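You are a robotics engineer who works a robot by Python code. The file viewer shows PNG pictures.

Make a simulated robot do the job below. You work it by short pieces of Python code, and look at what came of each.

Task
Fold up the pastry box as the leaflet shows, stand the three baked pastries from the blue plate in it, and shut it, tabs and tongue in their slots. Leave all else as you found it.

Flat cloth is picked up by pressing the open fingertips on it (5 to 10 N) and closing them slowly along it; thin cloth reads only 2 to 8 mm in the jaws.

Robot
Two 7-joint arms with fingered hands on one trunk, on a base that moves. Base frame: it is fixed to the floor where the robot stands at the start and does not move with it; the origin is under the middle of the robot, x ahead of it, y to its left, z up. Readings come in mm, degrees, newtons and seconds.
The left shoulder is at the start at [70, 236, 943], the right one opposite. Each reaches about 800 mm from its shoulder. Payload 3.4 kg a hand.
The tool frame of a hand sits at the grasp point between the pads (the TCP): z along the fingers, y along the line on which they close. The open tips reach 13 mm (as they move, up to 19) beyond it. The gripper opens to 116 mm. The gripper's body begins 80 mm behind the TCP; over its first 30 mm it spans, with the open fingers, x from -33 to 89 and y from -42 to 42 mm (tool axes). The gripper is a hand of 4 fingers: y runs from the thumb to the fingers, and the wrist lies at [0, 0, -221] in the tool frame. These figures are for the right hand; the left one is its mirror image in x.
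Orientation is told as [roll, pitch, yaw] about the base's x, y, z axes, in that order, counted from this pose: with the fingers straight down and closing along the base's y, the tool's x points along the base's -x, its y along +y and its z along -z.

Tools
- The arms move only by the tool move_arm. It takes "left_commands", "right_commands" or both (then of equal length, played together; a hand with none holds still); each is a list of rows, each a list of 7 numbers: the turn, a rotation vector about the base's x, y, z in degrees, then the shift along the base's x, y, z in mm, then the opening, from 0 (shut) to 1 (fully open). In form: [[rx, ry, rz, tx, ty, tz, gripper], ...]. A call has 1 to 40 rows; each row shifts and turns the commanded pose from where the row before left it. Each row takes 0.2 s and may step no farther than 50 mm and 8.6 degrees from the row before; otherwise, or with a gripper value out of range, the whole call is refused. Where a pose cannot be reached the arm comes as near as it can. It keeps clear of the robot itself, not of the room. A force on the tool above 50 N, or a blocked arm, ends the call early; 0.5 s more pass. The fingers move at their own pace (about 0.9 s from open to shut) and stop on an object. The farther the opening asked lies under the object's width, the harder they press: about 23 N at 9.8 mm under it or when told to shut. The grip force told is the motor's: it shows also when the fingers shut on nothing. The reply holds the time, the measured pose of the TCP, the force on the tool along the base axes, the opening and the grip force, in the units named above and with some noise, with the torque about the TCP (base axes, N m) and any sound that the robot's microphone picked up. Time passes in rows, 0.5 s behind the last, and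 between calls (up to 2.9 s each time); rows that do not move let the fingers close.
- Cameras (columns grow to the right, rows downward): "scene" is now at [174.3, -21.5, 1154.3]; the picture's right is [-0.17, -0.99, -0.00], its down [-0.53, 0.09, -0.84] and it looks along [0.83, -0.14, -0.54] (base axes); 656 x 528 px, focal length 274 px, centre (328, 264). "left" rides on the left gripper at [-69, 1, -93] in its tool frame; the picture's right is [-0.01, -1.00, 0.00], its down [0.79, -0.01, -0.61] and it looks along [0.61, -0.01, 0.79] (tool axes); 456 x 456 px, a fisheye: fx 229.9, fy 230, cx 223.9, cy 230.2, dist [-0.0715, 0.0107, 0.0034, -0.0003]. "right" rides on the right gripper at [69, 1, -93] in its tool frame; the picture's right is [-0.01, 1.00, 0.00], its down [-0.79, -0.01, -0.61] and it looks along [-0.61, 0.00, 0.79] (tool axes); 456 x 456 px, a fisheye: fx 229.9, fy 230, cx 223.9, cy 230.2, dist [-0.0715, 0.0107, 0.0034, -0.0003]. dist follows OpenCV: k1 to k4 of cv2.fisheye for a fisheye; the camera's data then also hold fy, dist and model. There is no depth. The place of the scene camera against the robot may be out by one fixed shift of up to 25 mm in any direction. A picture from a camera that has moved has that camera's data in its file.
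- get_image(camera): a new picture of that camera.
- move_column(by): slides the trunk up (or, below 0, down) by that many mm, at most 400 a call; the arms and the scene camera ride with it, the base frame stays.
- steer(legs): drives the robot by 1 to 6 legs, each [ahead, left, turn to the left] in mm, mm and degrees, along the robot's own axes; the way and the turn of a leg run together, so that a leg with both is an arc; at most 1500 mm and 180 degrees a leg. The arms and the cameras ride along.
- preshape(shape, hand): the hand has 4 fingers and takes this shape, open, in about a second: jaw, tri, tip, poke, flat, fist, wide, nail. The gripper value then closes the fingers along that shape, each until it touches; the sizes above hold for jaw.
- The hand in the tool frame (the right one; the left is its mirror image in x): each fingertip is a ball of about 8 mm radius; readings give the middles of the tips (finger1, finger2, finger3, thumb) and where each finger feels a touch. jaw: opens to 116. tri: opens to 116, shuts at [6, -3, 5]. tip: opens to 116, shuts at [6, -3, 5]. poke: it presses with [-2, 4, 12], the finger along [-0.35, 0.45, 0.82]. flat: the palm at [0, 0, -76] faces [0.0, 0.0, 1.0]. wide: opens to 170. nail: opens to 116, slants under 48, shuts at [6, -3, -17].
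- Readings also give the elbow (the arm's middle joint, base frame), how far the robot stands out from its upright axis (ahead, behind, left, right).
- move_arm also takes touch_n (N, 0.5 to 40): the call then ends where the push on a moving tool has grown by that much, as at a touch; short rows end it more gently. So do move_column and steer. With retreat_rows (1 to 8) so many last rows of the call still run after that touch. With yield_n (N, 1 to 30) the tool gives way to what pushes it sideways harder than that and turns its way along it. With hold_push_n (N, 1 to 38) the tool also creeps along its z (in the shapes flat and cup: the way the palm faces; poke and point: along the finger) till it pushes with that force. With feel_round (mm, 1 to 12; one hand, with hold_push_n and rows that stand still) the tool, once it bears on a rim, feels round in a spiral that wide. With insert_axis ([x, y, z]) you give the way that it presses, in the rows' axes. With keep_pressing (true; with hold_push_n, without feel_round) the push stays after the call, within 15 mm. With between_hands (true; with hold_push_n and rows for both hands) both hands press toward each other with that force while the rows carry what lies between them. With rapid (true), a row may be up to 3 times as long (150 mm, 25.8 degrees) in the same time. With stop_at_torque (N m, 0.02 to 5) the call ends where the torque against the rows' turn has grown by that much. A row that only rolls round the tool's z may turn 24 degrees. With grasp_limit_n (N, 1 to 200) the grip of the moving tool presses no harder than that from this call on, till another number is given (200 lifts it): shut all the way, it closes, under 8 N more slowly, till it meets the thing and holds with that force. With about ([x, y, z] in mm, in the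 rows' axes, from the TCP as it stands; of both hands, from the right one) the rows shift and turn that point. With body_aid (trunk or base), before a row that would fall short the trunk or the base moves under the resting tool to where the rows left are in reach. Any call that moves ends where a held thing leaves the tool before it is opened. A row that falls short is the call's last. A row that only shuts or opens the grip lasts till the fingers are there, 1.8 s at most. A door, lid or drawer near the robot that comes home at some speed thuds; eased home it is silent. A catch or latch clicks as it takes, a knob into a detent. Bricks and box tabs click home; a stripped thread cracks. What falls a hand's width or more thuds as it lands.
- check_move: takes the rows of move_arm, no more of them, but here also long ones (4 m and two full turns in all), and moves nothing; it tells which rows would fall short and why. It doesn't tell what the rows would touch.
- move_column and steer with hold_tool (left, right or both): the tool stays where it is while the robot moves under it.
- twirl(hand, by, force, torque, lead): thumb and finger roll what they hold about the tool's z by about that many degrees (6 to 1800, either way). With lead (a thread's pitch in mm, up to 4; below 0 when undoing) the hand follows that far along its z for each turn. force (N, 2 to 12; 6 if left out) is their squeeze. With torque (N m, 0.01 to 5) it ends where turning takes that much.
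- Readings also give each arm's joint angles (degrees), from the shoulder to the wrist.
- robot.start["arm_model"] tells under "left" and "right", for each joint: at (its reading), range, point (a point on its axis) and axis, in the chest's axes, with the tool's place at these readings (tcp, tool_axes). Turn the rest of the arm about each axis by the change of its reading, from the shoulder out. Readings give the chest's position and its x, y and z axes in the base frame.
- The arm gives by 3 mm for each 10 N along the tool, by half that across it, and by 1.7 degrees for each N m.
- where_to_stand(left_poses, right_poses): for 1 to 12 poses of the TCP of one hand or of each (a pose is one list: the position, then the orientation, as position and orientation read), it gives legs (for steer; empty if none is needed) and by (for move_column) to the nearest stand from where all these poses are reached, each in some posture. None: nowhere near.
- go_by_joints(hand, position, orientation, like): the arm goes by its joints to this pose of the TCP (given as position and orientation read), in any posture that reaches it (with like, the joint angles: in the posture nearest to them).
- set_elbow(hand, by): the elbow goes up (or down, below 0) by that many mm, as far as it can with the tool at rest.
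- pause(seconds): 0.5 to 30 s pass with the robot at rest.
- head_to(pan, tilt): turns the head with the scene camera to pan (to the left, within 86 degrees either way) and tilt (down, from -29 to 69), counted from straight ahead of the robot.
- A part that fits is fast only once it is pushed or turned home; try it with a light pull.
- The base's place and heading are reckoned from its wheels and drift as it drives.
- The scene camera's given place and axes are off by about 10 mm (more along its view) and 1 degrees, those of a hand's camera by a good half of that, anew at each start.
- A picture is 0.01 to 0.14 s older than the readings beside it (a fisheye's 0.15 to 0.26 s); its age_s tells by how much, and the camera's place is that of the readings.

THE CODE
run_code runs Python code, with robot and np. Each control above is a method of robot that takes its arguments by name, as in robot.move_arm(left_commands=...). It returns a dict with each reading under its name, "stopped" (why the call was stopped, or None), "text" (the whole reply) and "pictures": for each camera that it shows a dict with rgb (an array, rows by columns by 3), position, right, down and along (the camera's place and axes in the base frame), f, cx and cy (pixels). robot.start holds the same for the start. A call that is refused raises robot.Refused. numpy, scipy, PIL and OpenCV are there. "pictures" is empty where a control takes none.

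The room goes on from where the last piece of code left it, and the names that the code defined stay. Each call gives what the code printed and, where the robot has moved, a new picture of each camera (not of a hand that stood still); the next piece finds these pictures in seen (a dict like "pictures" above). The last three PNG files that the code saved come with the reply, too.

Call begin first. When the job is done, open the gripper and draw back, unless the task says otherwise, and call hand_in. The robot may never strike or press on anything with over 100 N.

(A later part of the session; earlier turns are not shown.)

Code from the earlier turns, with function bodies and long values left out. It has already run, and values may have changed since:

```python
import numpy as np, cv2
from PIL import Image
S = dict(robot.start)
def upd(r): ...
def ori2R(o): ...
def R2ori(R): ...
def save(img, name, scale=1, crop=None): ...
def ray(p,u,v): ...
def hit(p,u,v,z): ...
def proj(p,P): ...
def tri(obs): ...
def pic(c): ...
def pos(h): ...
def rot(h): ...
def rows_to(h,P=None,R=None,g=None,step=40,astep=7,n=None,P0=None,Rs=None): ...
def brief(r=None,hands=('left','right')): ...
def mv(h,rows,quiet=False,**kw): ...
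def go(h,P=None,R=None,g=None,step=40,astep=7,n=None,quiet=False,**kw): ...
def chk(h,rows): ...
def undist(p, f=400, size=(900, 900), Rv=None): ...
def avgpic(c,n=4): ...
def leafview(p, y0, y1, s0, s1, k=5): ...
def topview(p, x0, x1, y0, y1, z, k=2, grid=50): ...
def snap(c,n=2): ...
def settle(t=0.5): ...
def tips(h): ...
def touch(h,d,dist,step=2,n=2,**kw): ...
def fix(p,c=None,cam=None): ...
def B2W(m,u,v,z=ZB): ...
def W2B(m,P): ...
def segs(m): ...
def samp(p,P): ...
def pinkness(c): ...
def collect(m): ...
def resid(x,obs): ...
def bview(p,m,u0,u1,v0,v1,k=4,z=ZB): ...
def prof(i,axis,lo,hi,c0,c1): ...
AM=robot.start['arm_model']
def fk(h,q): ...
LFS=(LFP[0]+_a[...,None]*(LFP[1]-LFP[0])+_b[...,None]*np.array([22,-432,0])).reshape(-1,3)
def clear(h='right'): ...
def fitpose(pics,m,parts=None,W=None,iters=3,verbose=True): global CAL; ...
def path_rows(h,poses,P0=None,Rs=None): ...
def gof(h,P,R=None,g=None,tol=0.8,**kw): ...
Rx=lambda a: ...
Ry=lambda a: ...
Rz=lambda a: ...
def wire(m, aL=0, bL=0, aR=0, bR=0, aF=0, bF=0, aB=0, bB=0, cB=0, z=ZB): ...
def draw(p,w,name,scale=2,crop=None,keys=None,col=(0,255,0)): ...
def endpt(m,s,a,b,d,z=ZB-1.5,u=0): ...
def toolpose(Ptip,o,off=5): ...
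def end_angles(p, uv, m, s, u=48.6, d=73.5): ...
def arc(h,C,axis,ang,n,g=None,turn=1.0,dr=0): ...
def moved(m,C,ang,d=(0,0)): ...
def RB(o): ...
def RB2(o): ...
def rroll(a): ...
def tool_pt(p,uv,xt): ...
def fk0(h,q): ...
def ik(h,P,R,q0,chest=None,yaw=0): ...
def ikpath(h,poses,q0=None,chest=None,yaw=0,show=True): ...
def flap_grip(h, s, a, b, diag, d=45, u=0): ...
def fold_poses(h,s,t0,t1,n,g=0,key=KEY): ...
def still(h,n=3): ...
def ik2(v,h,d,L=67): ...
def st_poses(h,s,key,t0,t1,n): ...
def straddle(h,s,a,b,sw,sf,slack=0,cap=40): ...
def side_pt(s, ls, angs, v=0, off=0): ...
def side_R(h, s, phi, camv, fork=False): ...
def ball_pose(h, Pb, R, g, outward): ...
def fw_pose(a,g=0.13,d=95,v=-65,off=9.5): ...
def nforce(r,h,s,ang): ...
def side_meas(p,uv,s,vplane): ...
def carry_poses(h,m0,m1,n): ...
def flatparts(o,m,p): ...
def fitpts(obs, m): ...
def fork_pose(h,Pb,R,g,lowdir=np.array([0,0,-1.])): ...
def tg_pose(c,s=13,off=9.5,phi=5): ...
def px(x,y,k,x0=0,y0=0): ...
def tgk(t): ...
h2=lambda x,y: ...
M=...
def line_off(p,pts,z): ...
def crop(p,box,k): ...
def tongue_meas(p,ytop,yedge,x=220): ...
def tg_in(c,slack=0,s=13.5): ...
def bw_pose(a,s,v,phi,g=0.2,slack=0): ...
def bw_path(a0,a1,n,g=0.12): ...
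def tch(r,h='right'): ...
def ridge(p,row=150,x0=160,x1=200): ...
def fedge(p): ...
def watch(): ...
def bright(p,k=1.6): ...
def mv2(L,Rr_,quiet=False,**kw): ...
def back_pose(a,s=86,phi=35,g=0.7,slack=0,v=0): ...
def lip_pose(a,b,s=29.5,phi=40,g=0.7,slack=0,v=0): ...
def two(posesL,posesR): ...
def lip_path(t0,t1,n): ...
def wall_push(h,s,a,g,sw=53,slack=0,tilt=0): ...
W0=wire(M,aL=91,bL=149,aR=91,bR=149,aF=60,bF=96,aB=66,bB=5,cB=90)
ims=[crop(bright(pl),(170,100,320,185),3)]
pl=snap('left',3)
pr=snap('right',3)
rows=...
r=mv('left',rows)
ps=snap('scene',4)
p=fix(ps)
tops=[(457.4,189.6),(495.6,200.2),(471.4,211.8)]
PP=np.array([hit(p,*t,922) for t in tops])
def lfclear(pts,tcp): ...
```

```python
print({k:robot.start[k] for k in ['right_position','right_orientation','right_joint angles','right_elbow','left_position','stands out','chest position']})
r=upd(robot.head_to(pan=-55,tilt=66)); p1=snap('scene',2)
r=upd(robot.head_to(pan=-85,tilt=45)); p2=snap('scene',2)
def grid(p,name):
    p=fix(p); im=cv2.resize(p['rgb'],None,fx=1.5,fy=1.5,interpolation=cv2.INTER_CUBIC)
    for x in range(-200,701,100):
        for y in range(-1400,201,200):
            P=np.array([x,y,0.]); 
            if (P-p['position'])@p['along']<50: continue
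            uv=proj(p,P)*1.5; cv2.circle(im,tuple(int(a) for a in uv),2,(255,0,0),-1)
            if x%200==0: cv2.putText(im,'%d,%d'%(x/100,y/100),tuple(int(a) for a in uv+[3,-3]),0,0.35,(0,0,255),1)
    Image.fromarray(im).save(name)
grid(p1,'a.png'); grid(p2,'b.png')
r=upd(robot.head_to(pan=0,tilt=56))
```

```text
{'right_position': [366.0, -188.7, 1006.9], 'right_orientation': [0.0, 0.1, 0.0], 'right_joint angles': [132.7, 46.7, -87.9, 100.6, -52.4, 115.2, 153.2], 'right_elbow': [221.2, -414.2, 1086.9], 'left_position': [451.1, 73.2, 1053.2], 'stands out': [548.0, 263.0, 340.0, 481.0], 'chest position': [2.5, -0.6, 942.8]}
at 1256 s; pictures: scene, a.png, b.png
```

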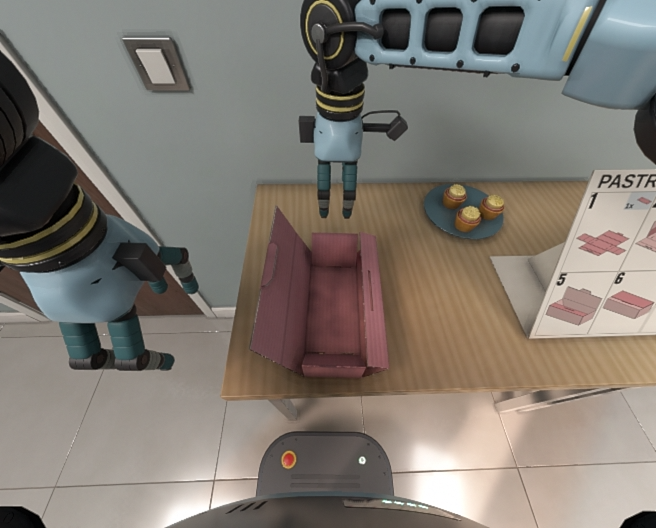

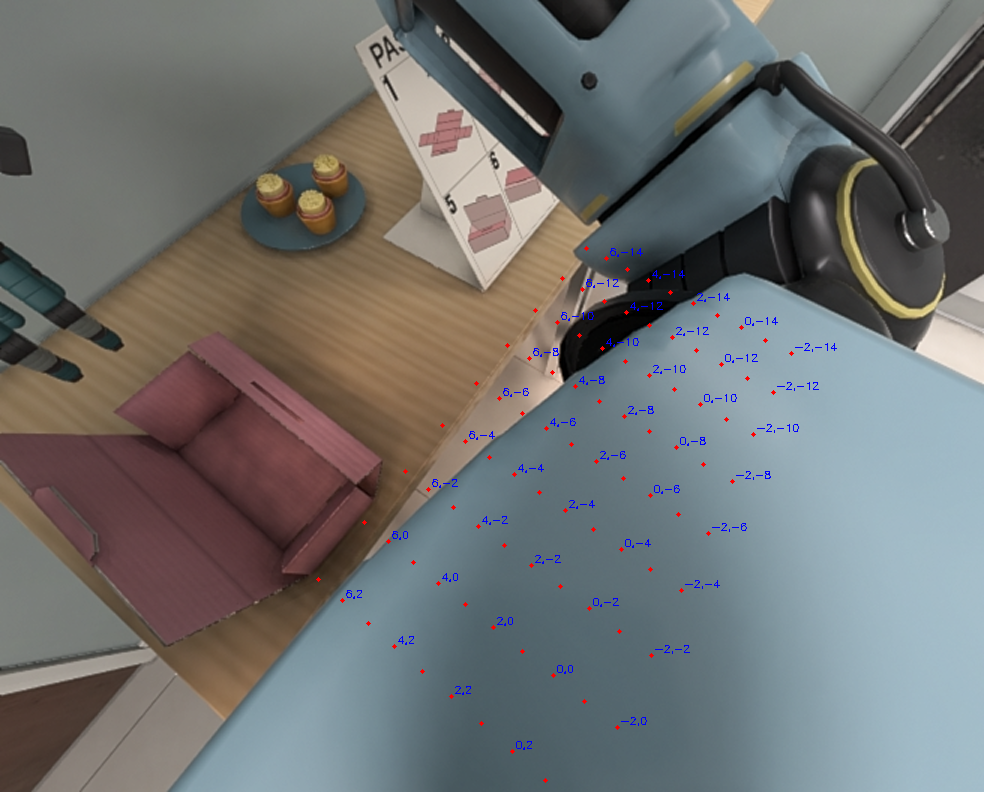

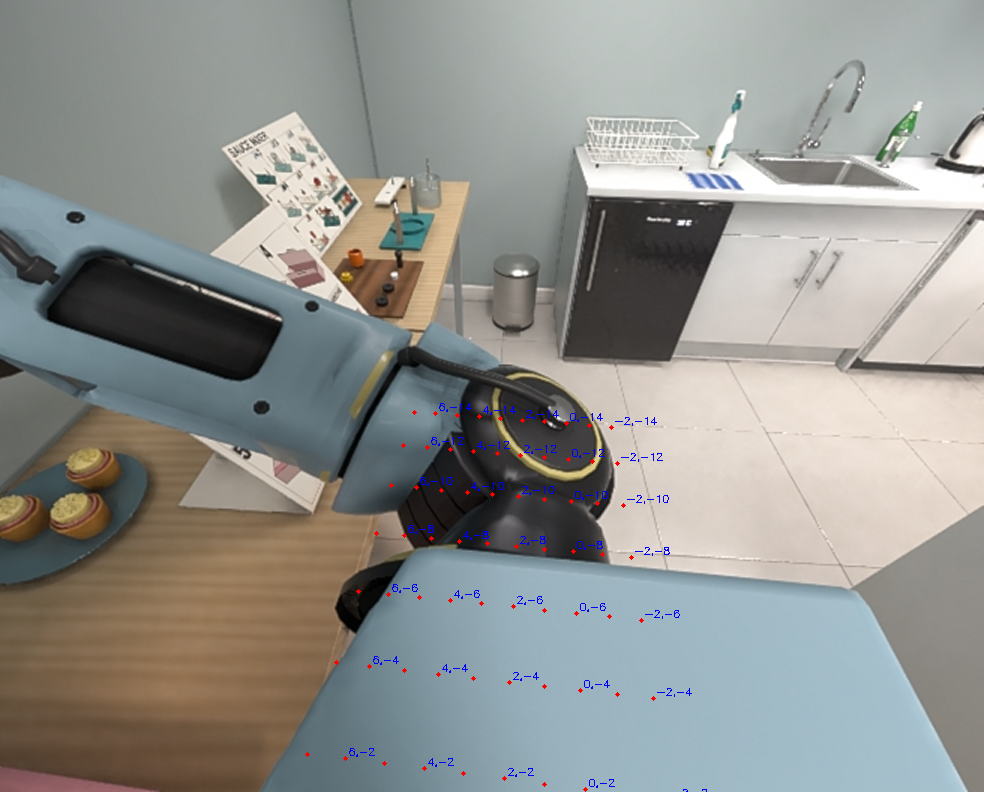

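```python
R90=ori2R([0,0,90])
tuck=[(np.array([600,-130,1060.]),R90,0.3),(np.array([480,-260,1050.]),R90,0.3),(np.array([380,-450,1000.]),R90,0.3),(np.array([250,-520,900.]),R90,0.3),(np.array([170,-490,720.]),R90,0.3)]
q=S['right_joint angles']
for P,R,g in tuck:
    q,e,pts=ik('right',P,R,q); print(P,np.round(q),round(e,1),'elbow',pts[3].round(),lfclear(pts,P))
rows=path_rows('right',tuck); chk('right',rows)
```

```text
[ 600. -130. 1060.] [ 126.   37. -114.  109.  -64.   80.   64.] 0.0 elbow [ 445. -389. 1322.] [286. 250. 255.]
[ 480. -260. 1050.] [ 135.   79. -117.  142.  -72.   95.   61.] 0.1 elbow [ 311. -511. 1239.] [360. 256. 172.]
[ 380. -450. 1000.] [108. 134. -94. 142. -90. 106.   8.] 0.1 elbow [  89. -463. 1132.] [413. 288. 185.]
[ 250. -520.  900.] [ 26. 147. -96. 134. -62.  26. -37.] 12.6 elbow [ 151. -420. 1384.] [413. 353. 271.]
[ 170. -490.  720.] [  -3.  105. -102.  115.  -56.  -18.  -39.] 0.0 elbow [ 244. -519. 1236.] [400. 356. 347.]
right hand would fall short: row 9, 10, 11, 12, 13, 14, 15, 16, 17, 18, 19, 20, 21, 22 (row 9: joint 4 at its end (1 is at the shoulder); short by 17.0 mm and 0.0 degrees; another posture of the arm reaches the last pose; with body_aid the robot looks for a place from which the rows are in reach)
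right fingertips at the last pose, as now bent (base frame): [[128.0, -508.0, 716.0], [128.0, -470.0, 717.0], [213.0, -470.0, 717.0], [214.0, -508.0, 717.0]]
at 1256 s; pictures: scene
```

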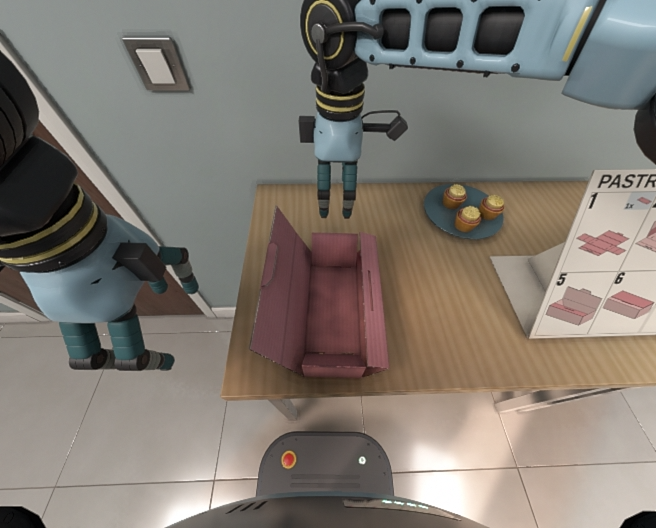

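```python
r=upd(robot.steer(legs=[[-230,0,0]])); print(r['stopped'],S['robot x, y, heading'],pos('right'),pos('left'))
bx,by,_=S['robot x, y, heading']
tuck=[(np.array([bx+430,by-250,1020.]),R90,0.3),(np.array([bx+300,by-520,950.]),R90,0.3),(np.array([bx+120,by-600,850.]),R90,0.3),(np.array([bx+0,by-520,700.]),R90,0.3)]
q=S['right_joint angles']
for P,R,g in tuck:
    q,e,pts=ik('right',P,R,q); print(P,np.round(q),round(e,1),'elbow',pts[3].round(),lfclear(pts,P))
rows=path_rows('right',tuck); chk('right',rows)
```

```text
None [-63.0, -12.1, -0.2] [ 453.2  -20.  1051.9] [ 207.7  171.6 1081.7]
[ 367.  -262.1 1020. ] [ 128.   58. -126.  114.  -73.   81.   48.] 0.1 elbow [ 145. -466. 1285.] [526. 329. 239.]
[ 237.  -532.1  950. ] [ 131.  117. -122.  113. -104.  102.   -0.] 0.3 elbow [ -60. -501. 1110.] [612. 395. 296.]
[  57.  -612.1  850. ] [ 101.  141. -113.  108. -103.   77.  -30.] 0.1 elbow [-184. -439. 1140.] [619. 511. 466.]
[ -63.  -532.1  700. ] [  87.  140. -146.  104. -109.   34.  -27.] 0.1 elbow [-198. -431. 1176.] [619. 585. 582.]
every row is in reach
right fingertips at the last pose, as now bent (base frame): [[-106.0, -553.0, 693.0], [-106.0, -515.0, 694.0], [-21.0, -515.0, 694.0], [-20.0, -553.0, 695.0]]
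at 1258 s; pictures: scene, right, left
```

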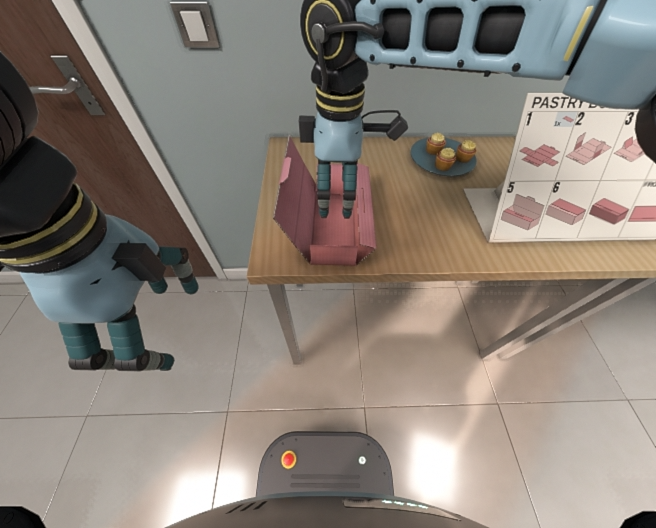

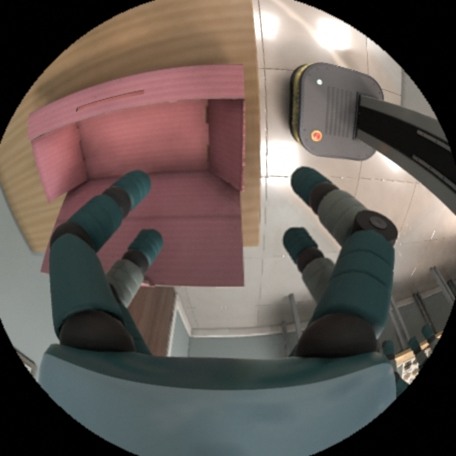

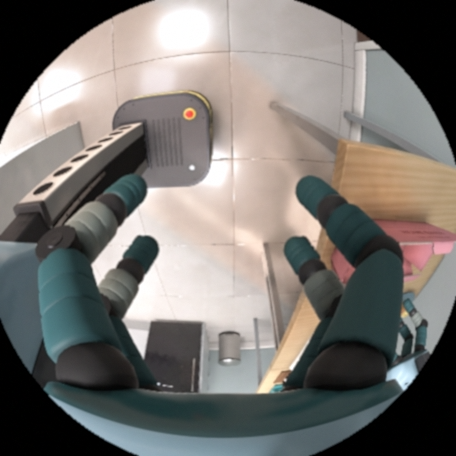

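```python
p=fix(snap('scene',1)); print(hit(p,484,357,0).round(),hit(p,297,362,0).round())
r=mv('right',rows)
rows=path_rows('left',[(np.array([bx+370,by+230,1080.]),ori2R([0,0,0]),0.6)]); chk('left',rows); r=mv('left',rows)
r=upd(robot.steer(legs=[[0,-390,0]])); print(r['stopped'],S['robot x, y, heading'],pos('right'),pos('left'),S['right_elbow'],S['left_elbow'],S['stands out'])
```

```text
[ 487. -787.    0.] [452. 130.   0.]
R p [ -63.2 -536.   700.5] o [-0.1  0.1 89.8] F [-1.1 -0.2  0. ] w 34.5 gf 0.1
every row is in reach
left fingertips at the last pose, as now bent (base frame): [[325.0, 263.0, 1074.0], [287.0, 263.0, 1075.0], [287.0, 177.0, 1075.0], [324.0, 178.0, 1075.0]]
L p [ 307.9  221.  1078.3] o [0.  0.3 0.1] F [-1.3  0.1 -0.7] w 68.0 gf 0.0
None [-64.0, -414.1, -0.2] [ -66.4 -936.3  698.5] [ 306.  -182.1 1079.5] [-111.0, -898.2, 1220.3] [148.5, 59.6, 1197.7] [466.0, 263.0, 541.0, 619.0]
at 1270 s; pictures: scene, right, left
```

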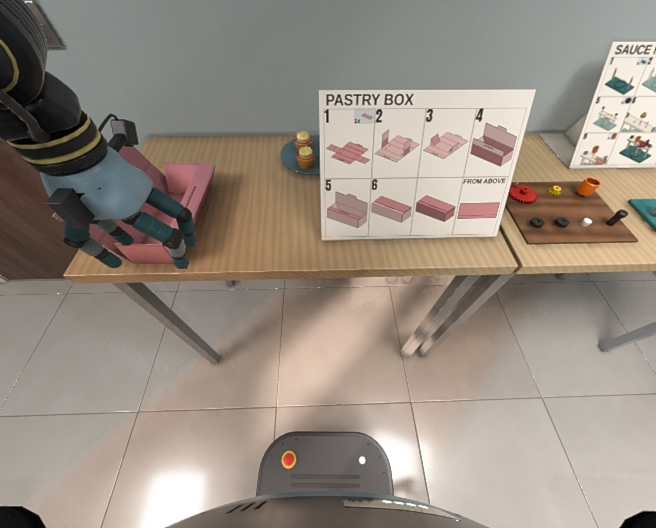

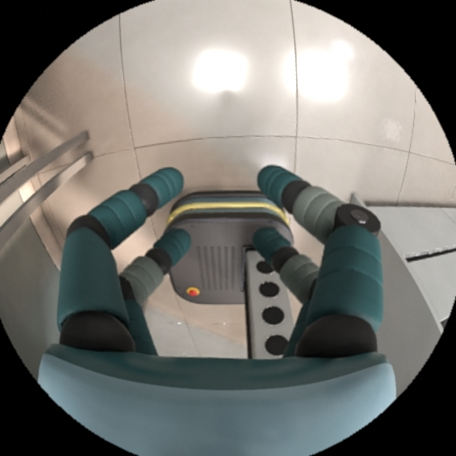

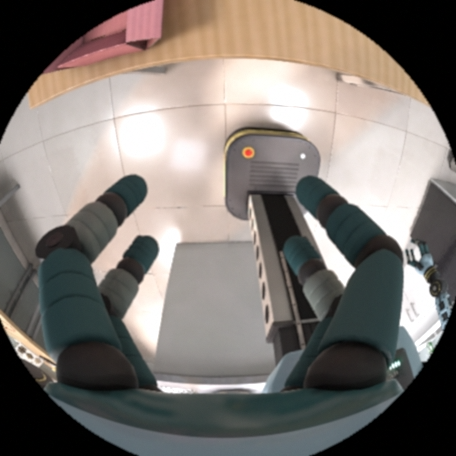

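```python
r=upd(robot.steer(legs=[[320,0,0]])); print(r['stopped'],S['robot x, y, heading'],pos('right'),pos('left'),S['right_elbow'],S['left_elbow'],S['chest position'])
r=upd(robot.head_to(pan=25,tilt=50))
ps=snap('scene',3); pl=snap('left',3)
W0=wire(M,aL=91,bL=149,aR=91,bR=149,aF=60,bF=96,aB=66,bB=5,cB=90)
draw(ps,W0,'a.png',2)
draw(pl,W0,'b.png',2)
```

```text
None [256.0, -414.7, -0.3] [ 254.4 -936.6  700.5] [ 628.3 -181.5 1078.9] [205.2, -898.8, 1221.3] [465.6, 59.6, 1195.6] [256.7, -414.5, 1195.6]
at 1274 s; pictures: scene, right, left, a.png, b.png
```

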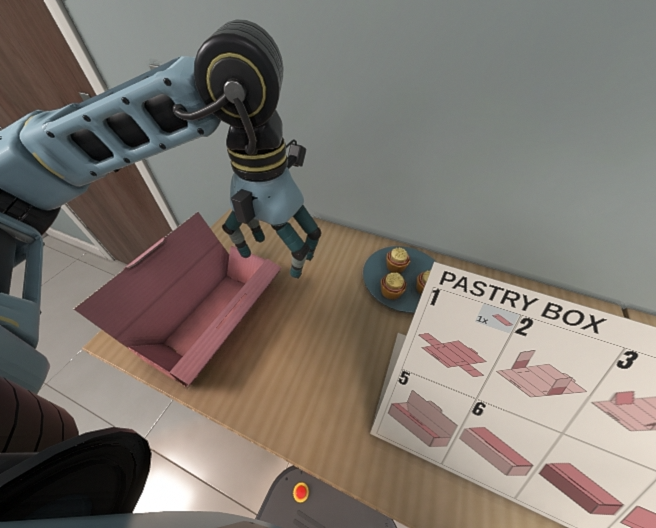

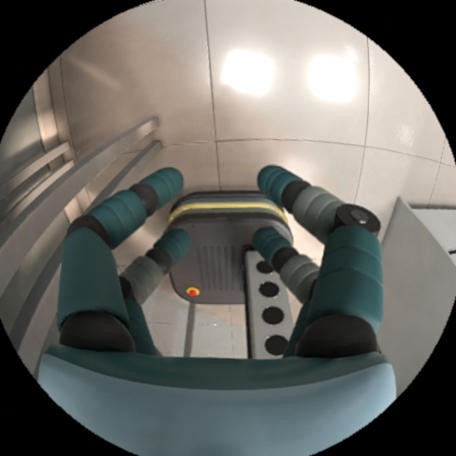

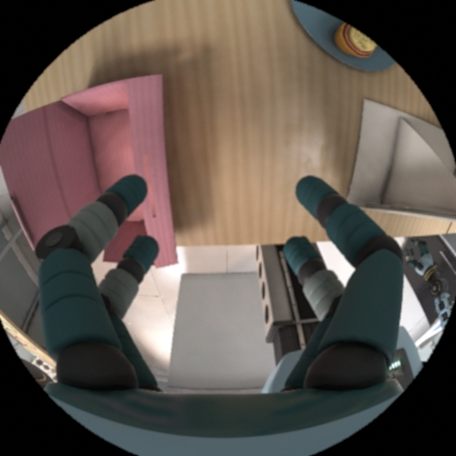

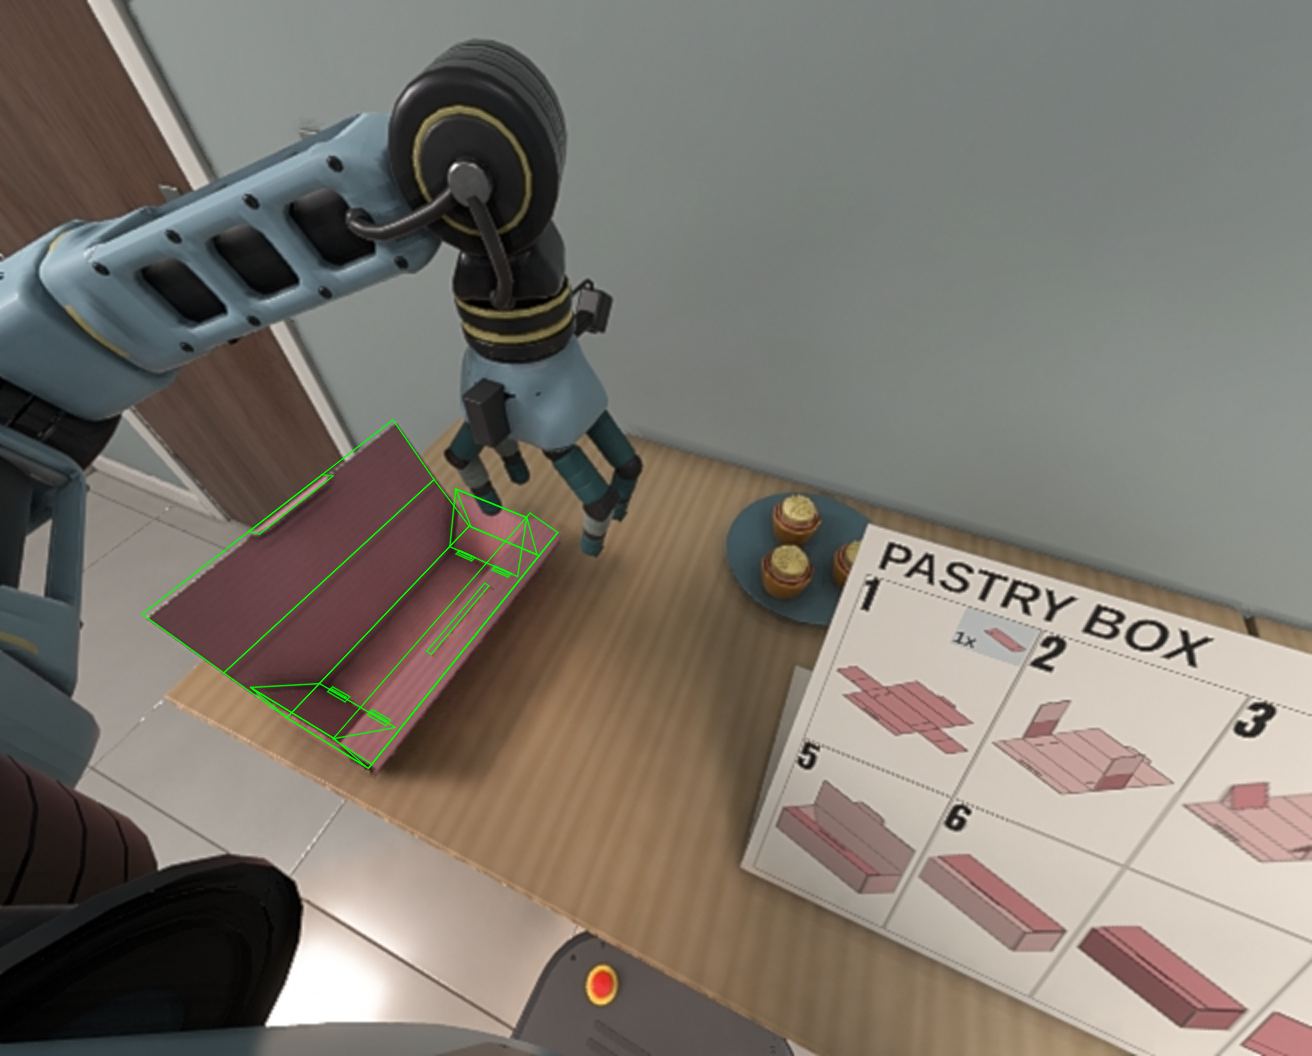

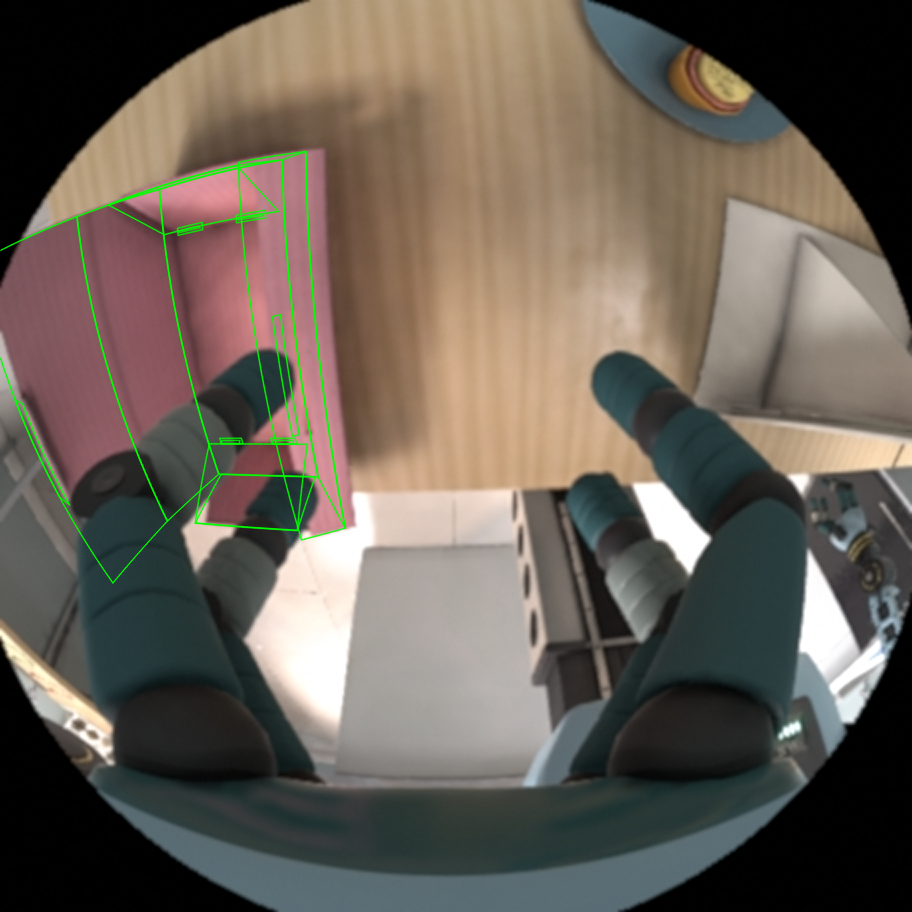

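```python
R0=ori2R([0,0,0])
r=gof('left',np.array([575,-35,1040.]),R0,0.9)
plb=snap('left',3)
draw(plb,W0,'a.png',2)
rows=path_rows('left',[(np.array([740,-200,1030.]),R0,1.0),(np.array([790,-330,1010.]),R0,1.0)])
chk('left',rows)
r=mv('left',rows); clear('left'); settle()
pa=snap('left',4)
draw(pa,None,'b.png',2)
```

```text
L p [ 575.7  -33.9 1041.1] o [ 0.2 -0.3 -0.1] F [-0.2  0.9 -0.2] w 103.4 gf 0.0
every row is in reach
left fingertips at the last pose, as now bent (base frame): [[811.0, -270.0, 1003.0], [773.0, -270.0, 1003.0], [773.0, -390.0, 1003.0], [810.0, -390.0, 1004.0]]
L p [ 788.2 -329.5 1007.9] o [-0.1  0.2  0.5] F [0.5 0.9 0.6] w 115.2 gf 0.0
left axis dist to leaflet (upper, fore, hand) [289. 164. 143.] elbow [588.8, -103.8, 1172.9] q [83.8, 22.0, -74.6, 77.5, -98.5, 101.2, -35.5]
at 1281 s; pictures: scene, left, a.png, b.png
```

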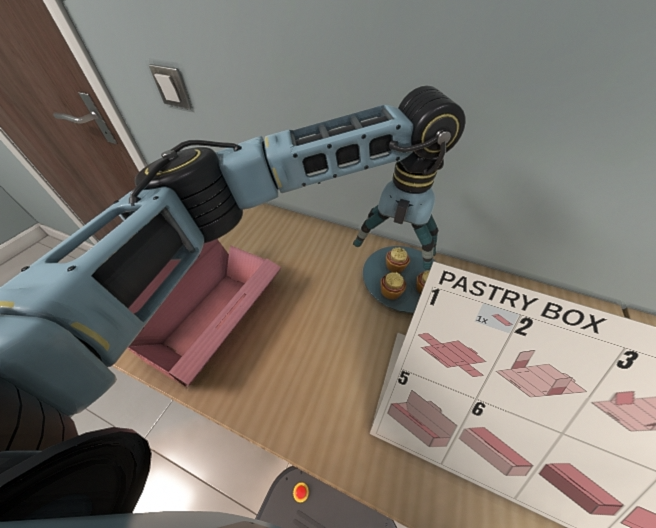

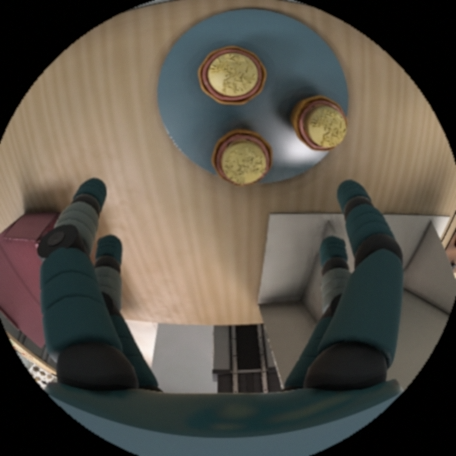

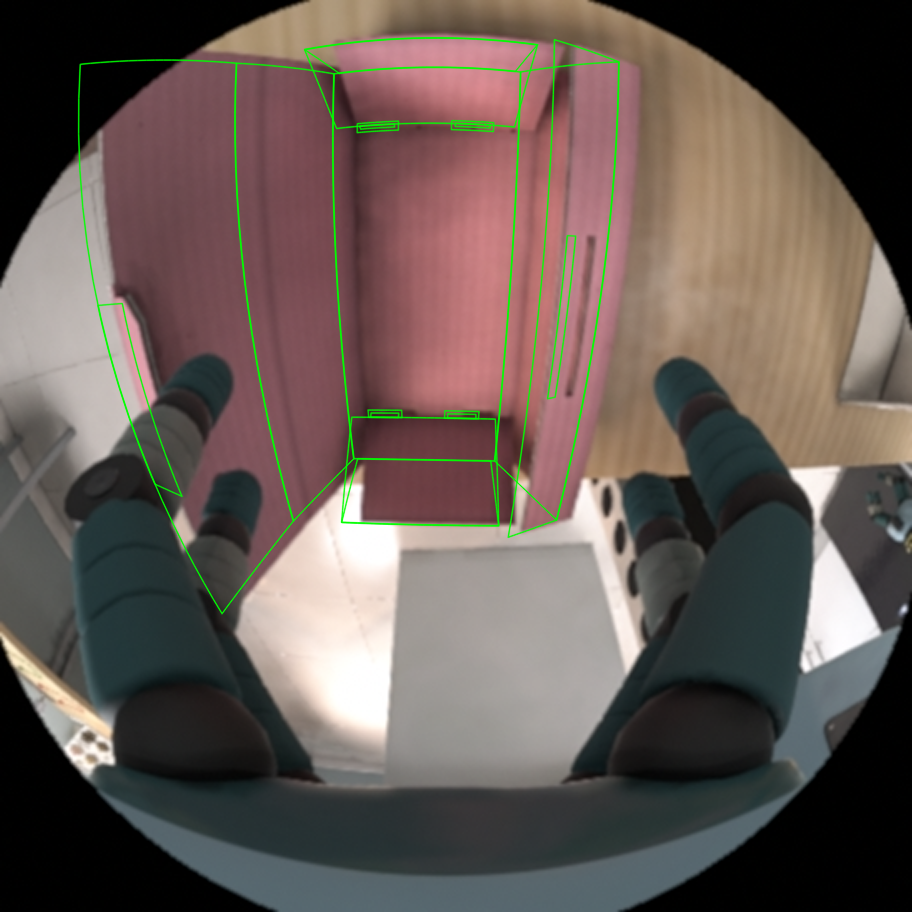

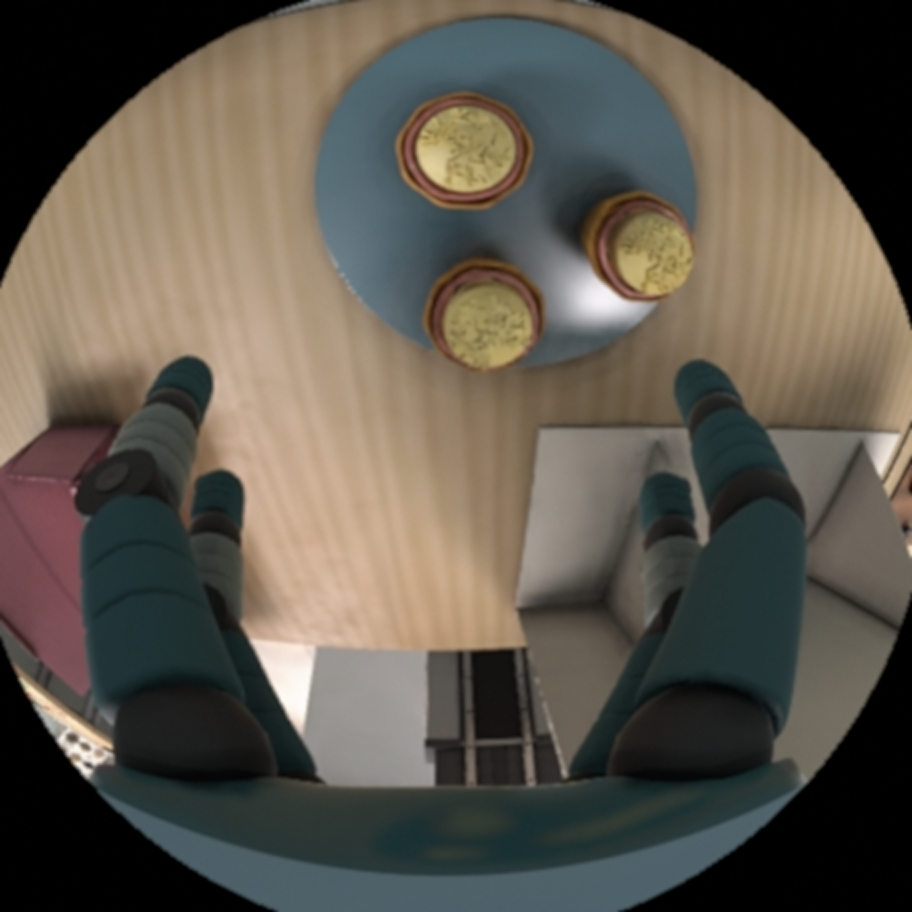

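```python
r=gof('left',np.array([775,-215,935.]),R0,1.0)
pb=snap('left',4)
draw(pa,None,'a.png',5,crop=(180,30,360,200))
draw(pb,None,'b.png',5,crop=(280,60,450,260))
def yellow(p):
    im=p['rgb'].astype(float); m=((im[...,1]>0.86*im[...,0])&(im[...,2]<0.72*im[...,0])&(im[...,0]>90)).astype(np.uint8)
    m=cv2.morphologyEx(m,cv2.MORPH_CLOSE,np.ones((3,3))); m=cv2.morphologyEx(m,cv2.MORPH_OPEN,np.ones((5,5)))
    n,lab,st,c=cv2.connectedComponentsWithStats(m); return [(c[i].round(1),st[i,4]) for i in range(1,n) if st[i,4]>150]
print(yellow(pa)); print(yellow(pb)); print(fix(pa)['position'],fix(pb)['position'])
```

```text
L p [ 776.7 -215.2  935.3] o [-0.2  0.  -0.1] F [-0.1 -0.3  1.1] w 115.2 gf 0.1
[(array([165.8,  26.1]), np.int32(362)), (array([182.4,  17.6]), np.int32(254)), (array([88.9, 88.8]), np.int32(11568)), (array([313.1,  19.2]), np.int32(372)), (array([387.1, 134.2]), np.int32(13689)), (array([232.6,  74.1]), np.int32(1594)), (array([243.4, 162.3]), np.int32(1343)), (array([ 82.1, 163.9]), np.int32(206)), (array([198.9, 211.5]), np.int32(1749)), (array([ 30.7, 188.5]), np.int32(216)), (array([221.7, 191.9]), np.int32(248)), (array([170.5, 214.7]), np.int32(189)), (array([228.9, 252.8]), np.int32(220))]
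[(array([174.2,  91.4]), np.int32(34162)), (array([305.8,  16.1]), np.int32(244)), (array([417.4, 103.7]), np.int32(735)), (array([407. , 200.9]), np.int32(1137)), (array([316.4, 226.6]), np.int32(1521)), (array([444.1, 199.4]), np.int32(515))]
[ 856.1 -330.6 1095.3] [ 841.8 -217.3 1022.5]
at 1284 s; pictures: scene, left, a.png, b.png
```

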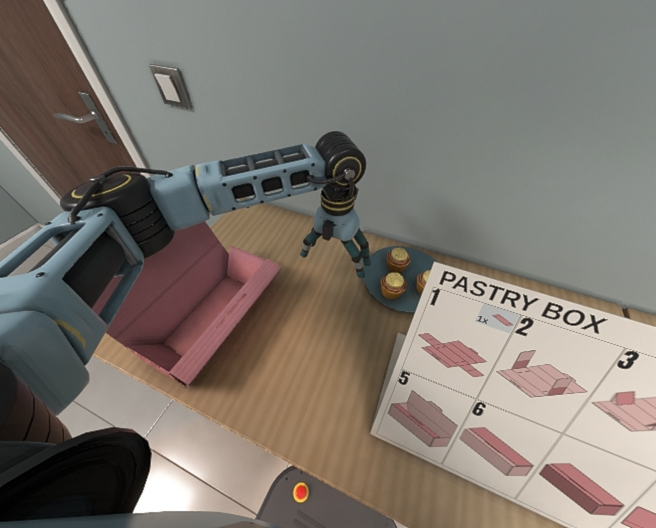

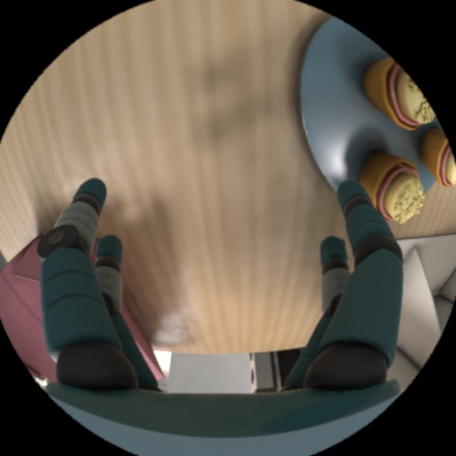

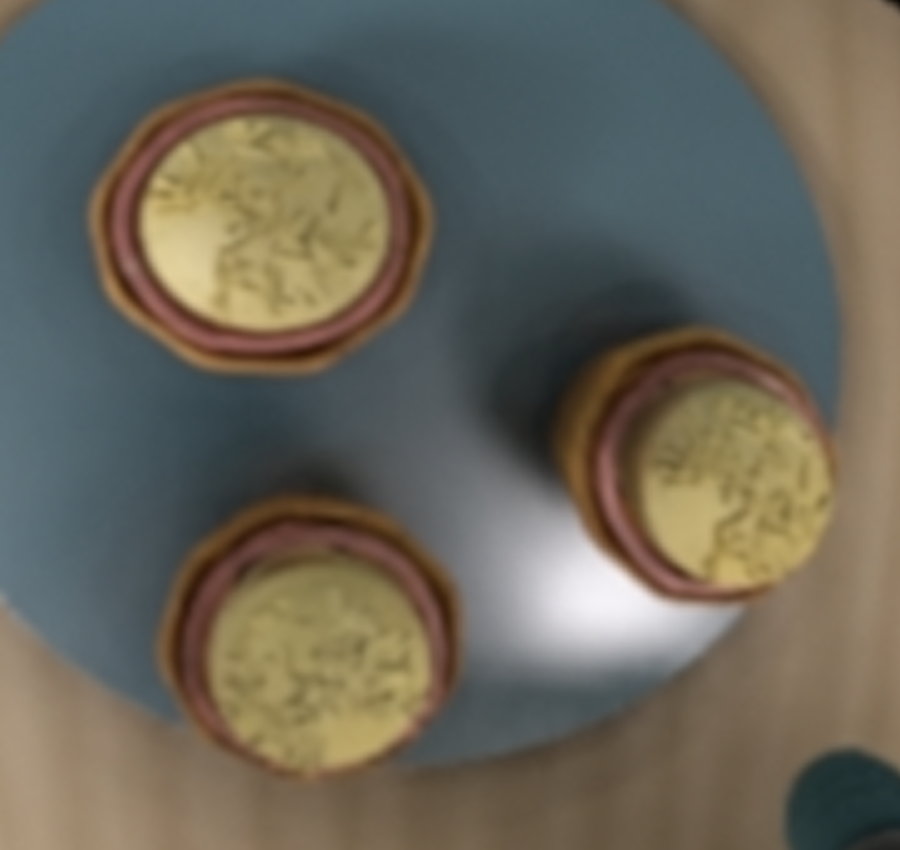

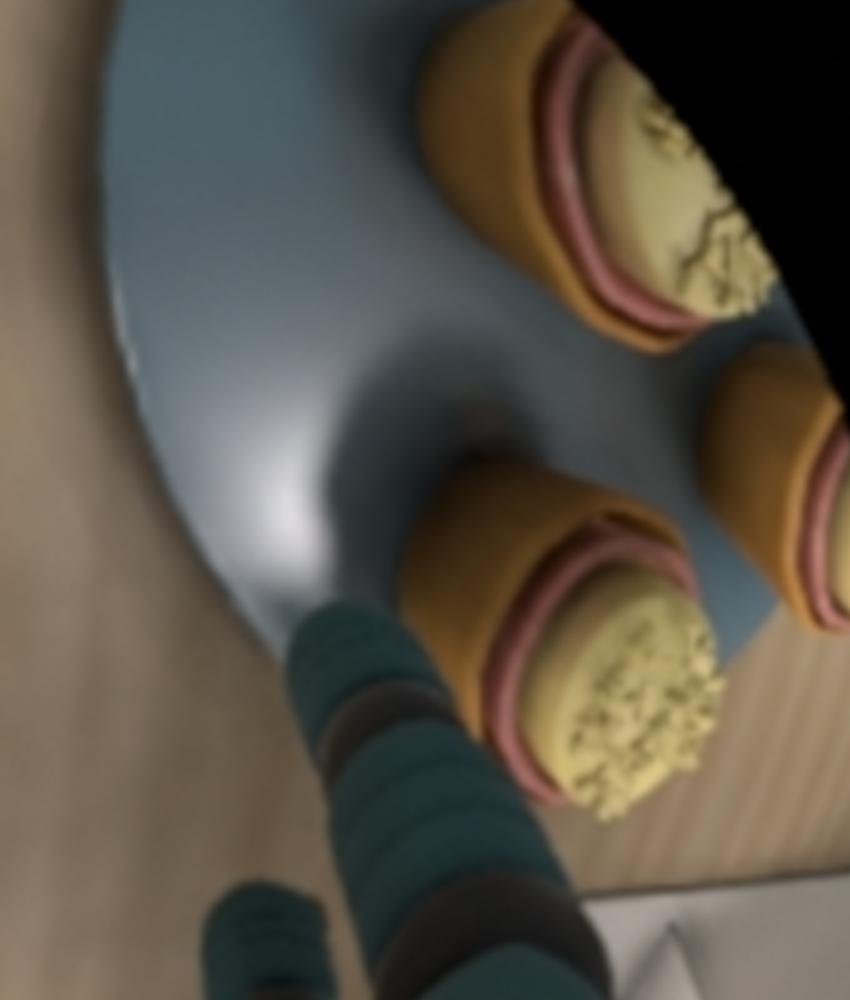

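```python
A=fix(pa); Bq=fix(pb)
def tri2(obs):
    Am=np.zeros((3,3)); b=np.zeros(3)
    for p,uv in obs:
        d=ray(p,*uv); d=d/np.linalg.norm(d); Q=np.eye(3)-np.outer(d,d); Am+=Q; b+=Q@p['position']
    X=np.linalg.solve(Am,b); return X,[np.round(proj(p,X)-np.array(uv),1) for p,uv in obs]
X,res=tri2([(A,(243.6,162.6)),(Bq,(407.6,199.6))]); print(X,res)
PP=np.array([hit(A,*t,X[2]) for t in [(232.8,74.0),(327.2,127.0),(243.6,162.6)]]); print(PP)
def circ(c,r,z): t=np.linspace(0,2*np.pi,13)[:-1]; return np.stack([c[0]+r*np.cos(t),c[1]+r*np.sin(t),np.full_like(t,z)],1)
def pw(PP,zb,rb,zr,rr,zt,rt): 
    o={}
    for i,c in enumerate(PP): o['b%d'%i]=circ(c,rb,zb); o['r%d'%i]=circ(c,rr,zr); o['t%d'%i]=circ(c,rt,zt)
    return o
w=pw(PP,868,19,906,25.5,X[2],17.5)
draw(pa,w,'a.png',5,crop=(180,30,360,200))
draw(pb,w,'b.png',5,crop=(280,60,450,260))
Mn=fitpts([(plb,(319.5,33),(-86.7,-134,60)),(plb,(286.5,260),(-86.7,134,60)),(plb,(180.5,259.5),(48.6,133,66)),(plb,(257.5,261),(-48.6,133,66)),(plb,(178,65),(48.6,-95,1)),(plb,(268,64.5),(-48.6,-95,1))],M)
draw(plb,wire(Mn,aL=91,bL=149,aR=91,bR=149,aF=60,bF=96,aB=66,bB=5,cB=90),'c.png',2)
```

```text
[ 789.3 -349.2  917.4] [array([-0.1,  0.4]), array([ 0.1, -0.5])]
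[[ 864.5 -338.2  917.4]
 [ 829.  -418.4  917.4]
 [ 789.6 -349.2  917.4]]
pose [574.7 -34.2  89.3] res [ 0.5  0.5 -0.  -1.3 -0.7  1.1  0.9  0.7  0.3 -1.2 -1.3  0.5]
at 1284 s; pictures: a.png, b.png, c.png
```

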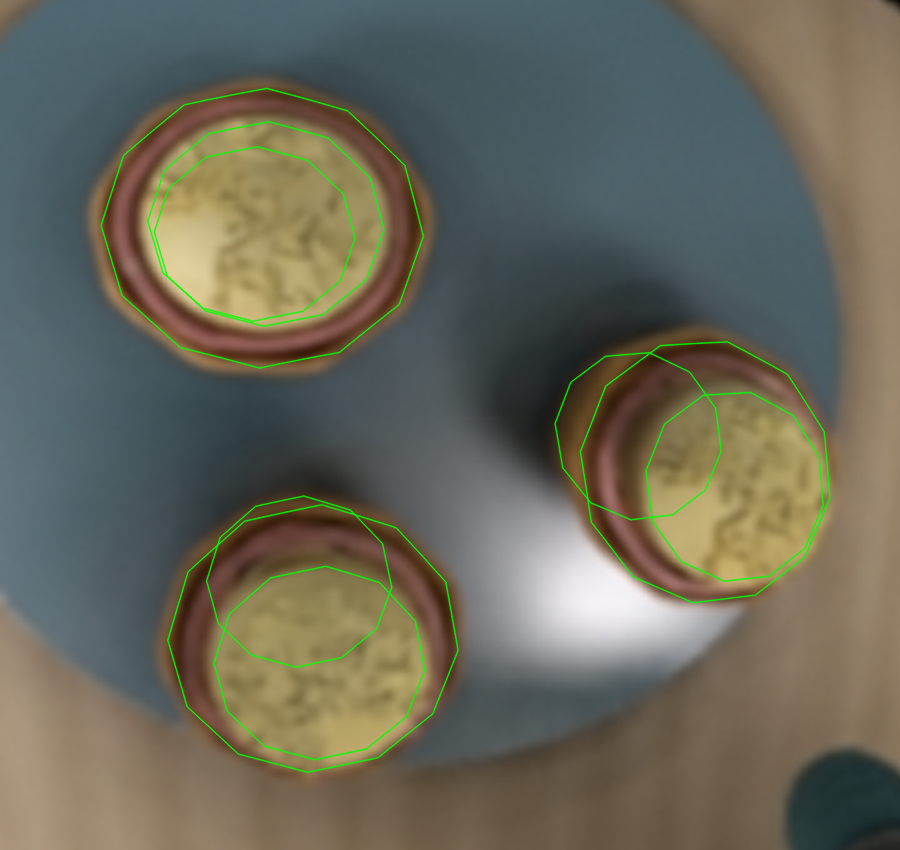

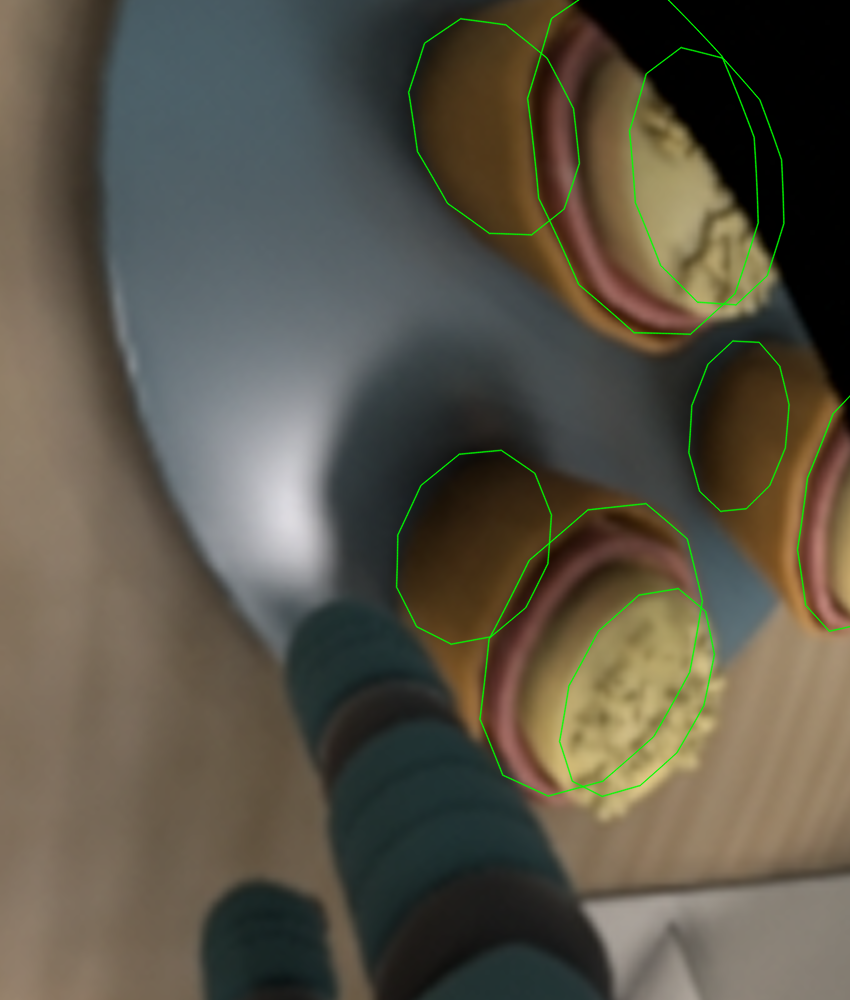

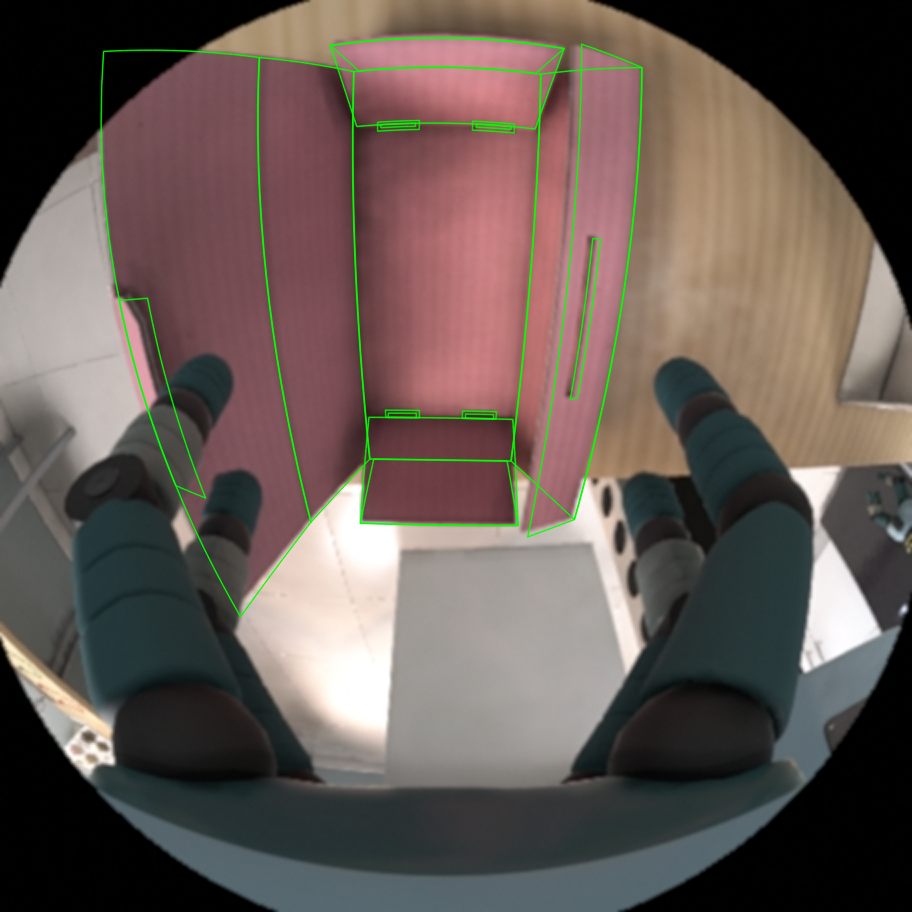

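```python
M=Mn.copy()
r=go('left',np.array([740,-215,1000.]),R0,0.42,quiet=True); settle(1)
ps=snap('scene',4); pl=snap('left',3)
print(pos('left'),S['left_grip_width'])
T=pos('left'); Rt=rot('left')
w={}
for sx in (19,-19):
    w['g%d'%sx]=np.array([T+Rt@np.array([sx,y,z]) for y,z in [(-70,-36),(70,-36),(70,-46),(-70,-46)]])
    w['t%d'%sx]=np.array([T+Rt@np.array([sx,y,z]) for y,z in [(-32.4,5),(32.4,5)]])
uv=proj(fix(ps),T); x0,y0=int(uv[0]-60),int(uv[1]-90)
draw(ps,w,'a.png',8,crop=(x0,y0,x0+120,y0+120))
draw(pl,{k:v for k,v in w.items() if k.endswith('-19')},'b.png',2)
pq=fix(pl)
def toolpt(uv,xp=-19):
    d=Rt.T@ray(pq,*uv); o=Rt.T@(pq['position']-T); return (o+d*(xp-o[0])/d[0]).round(1)
for uv in [(50,243),(71,235),(394,245),(372,245),(160,186),(285,187)]: print(uv,toolpt(uv))
```

```text
[ 742.9 -213.5  999.6] 48.5
(50, 243) [-19.   64.7 -36.7]
(71, 235) [-19.   55.6 -31.5]
(394, 245) [-19.  -68.9 -37. ]
(372, 245) [-19.  -56.4 -36.5]
(160, 186) [-19.   26.3   5. ]
(285, 187) [-19.  -31.    4.6]
at 1286 s; pictures: scene, left, a.png, b.png
```

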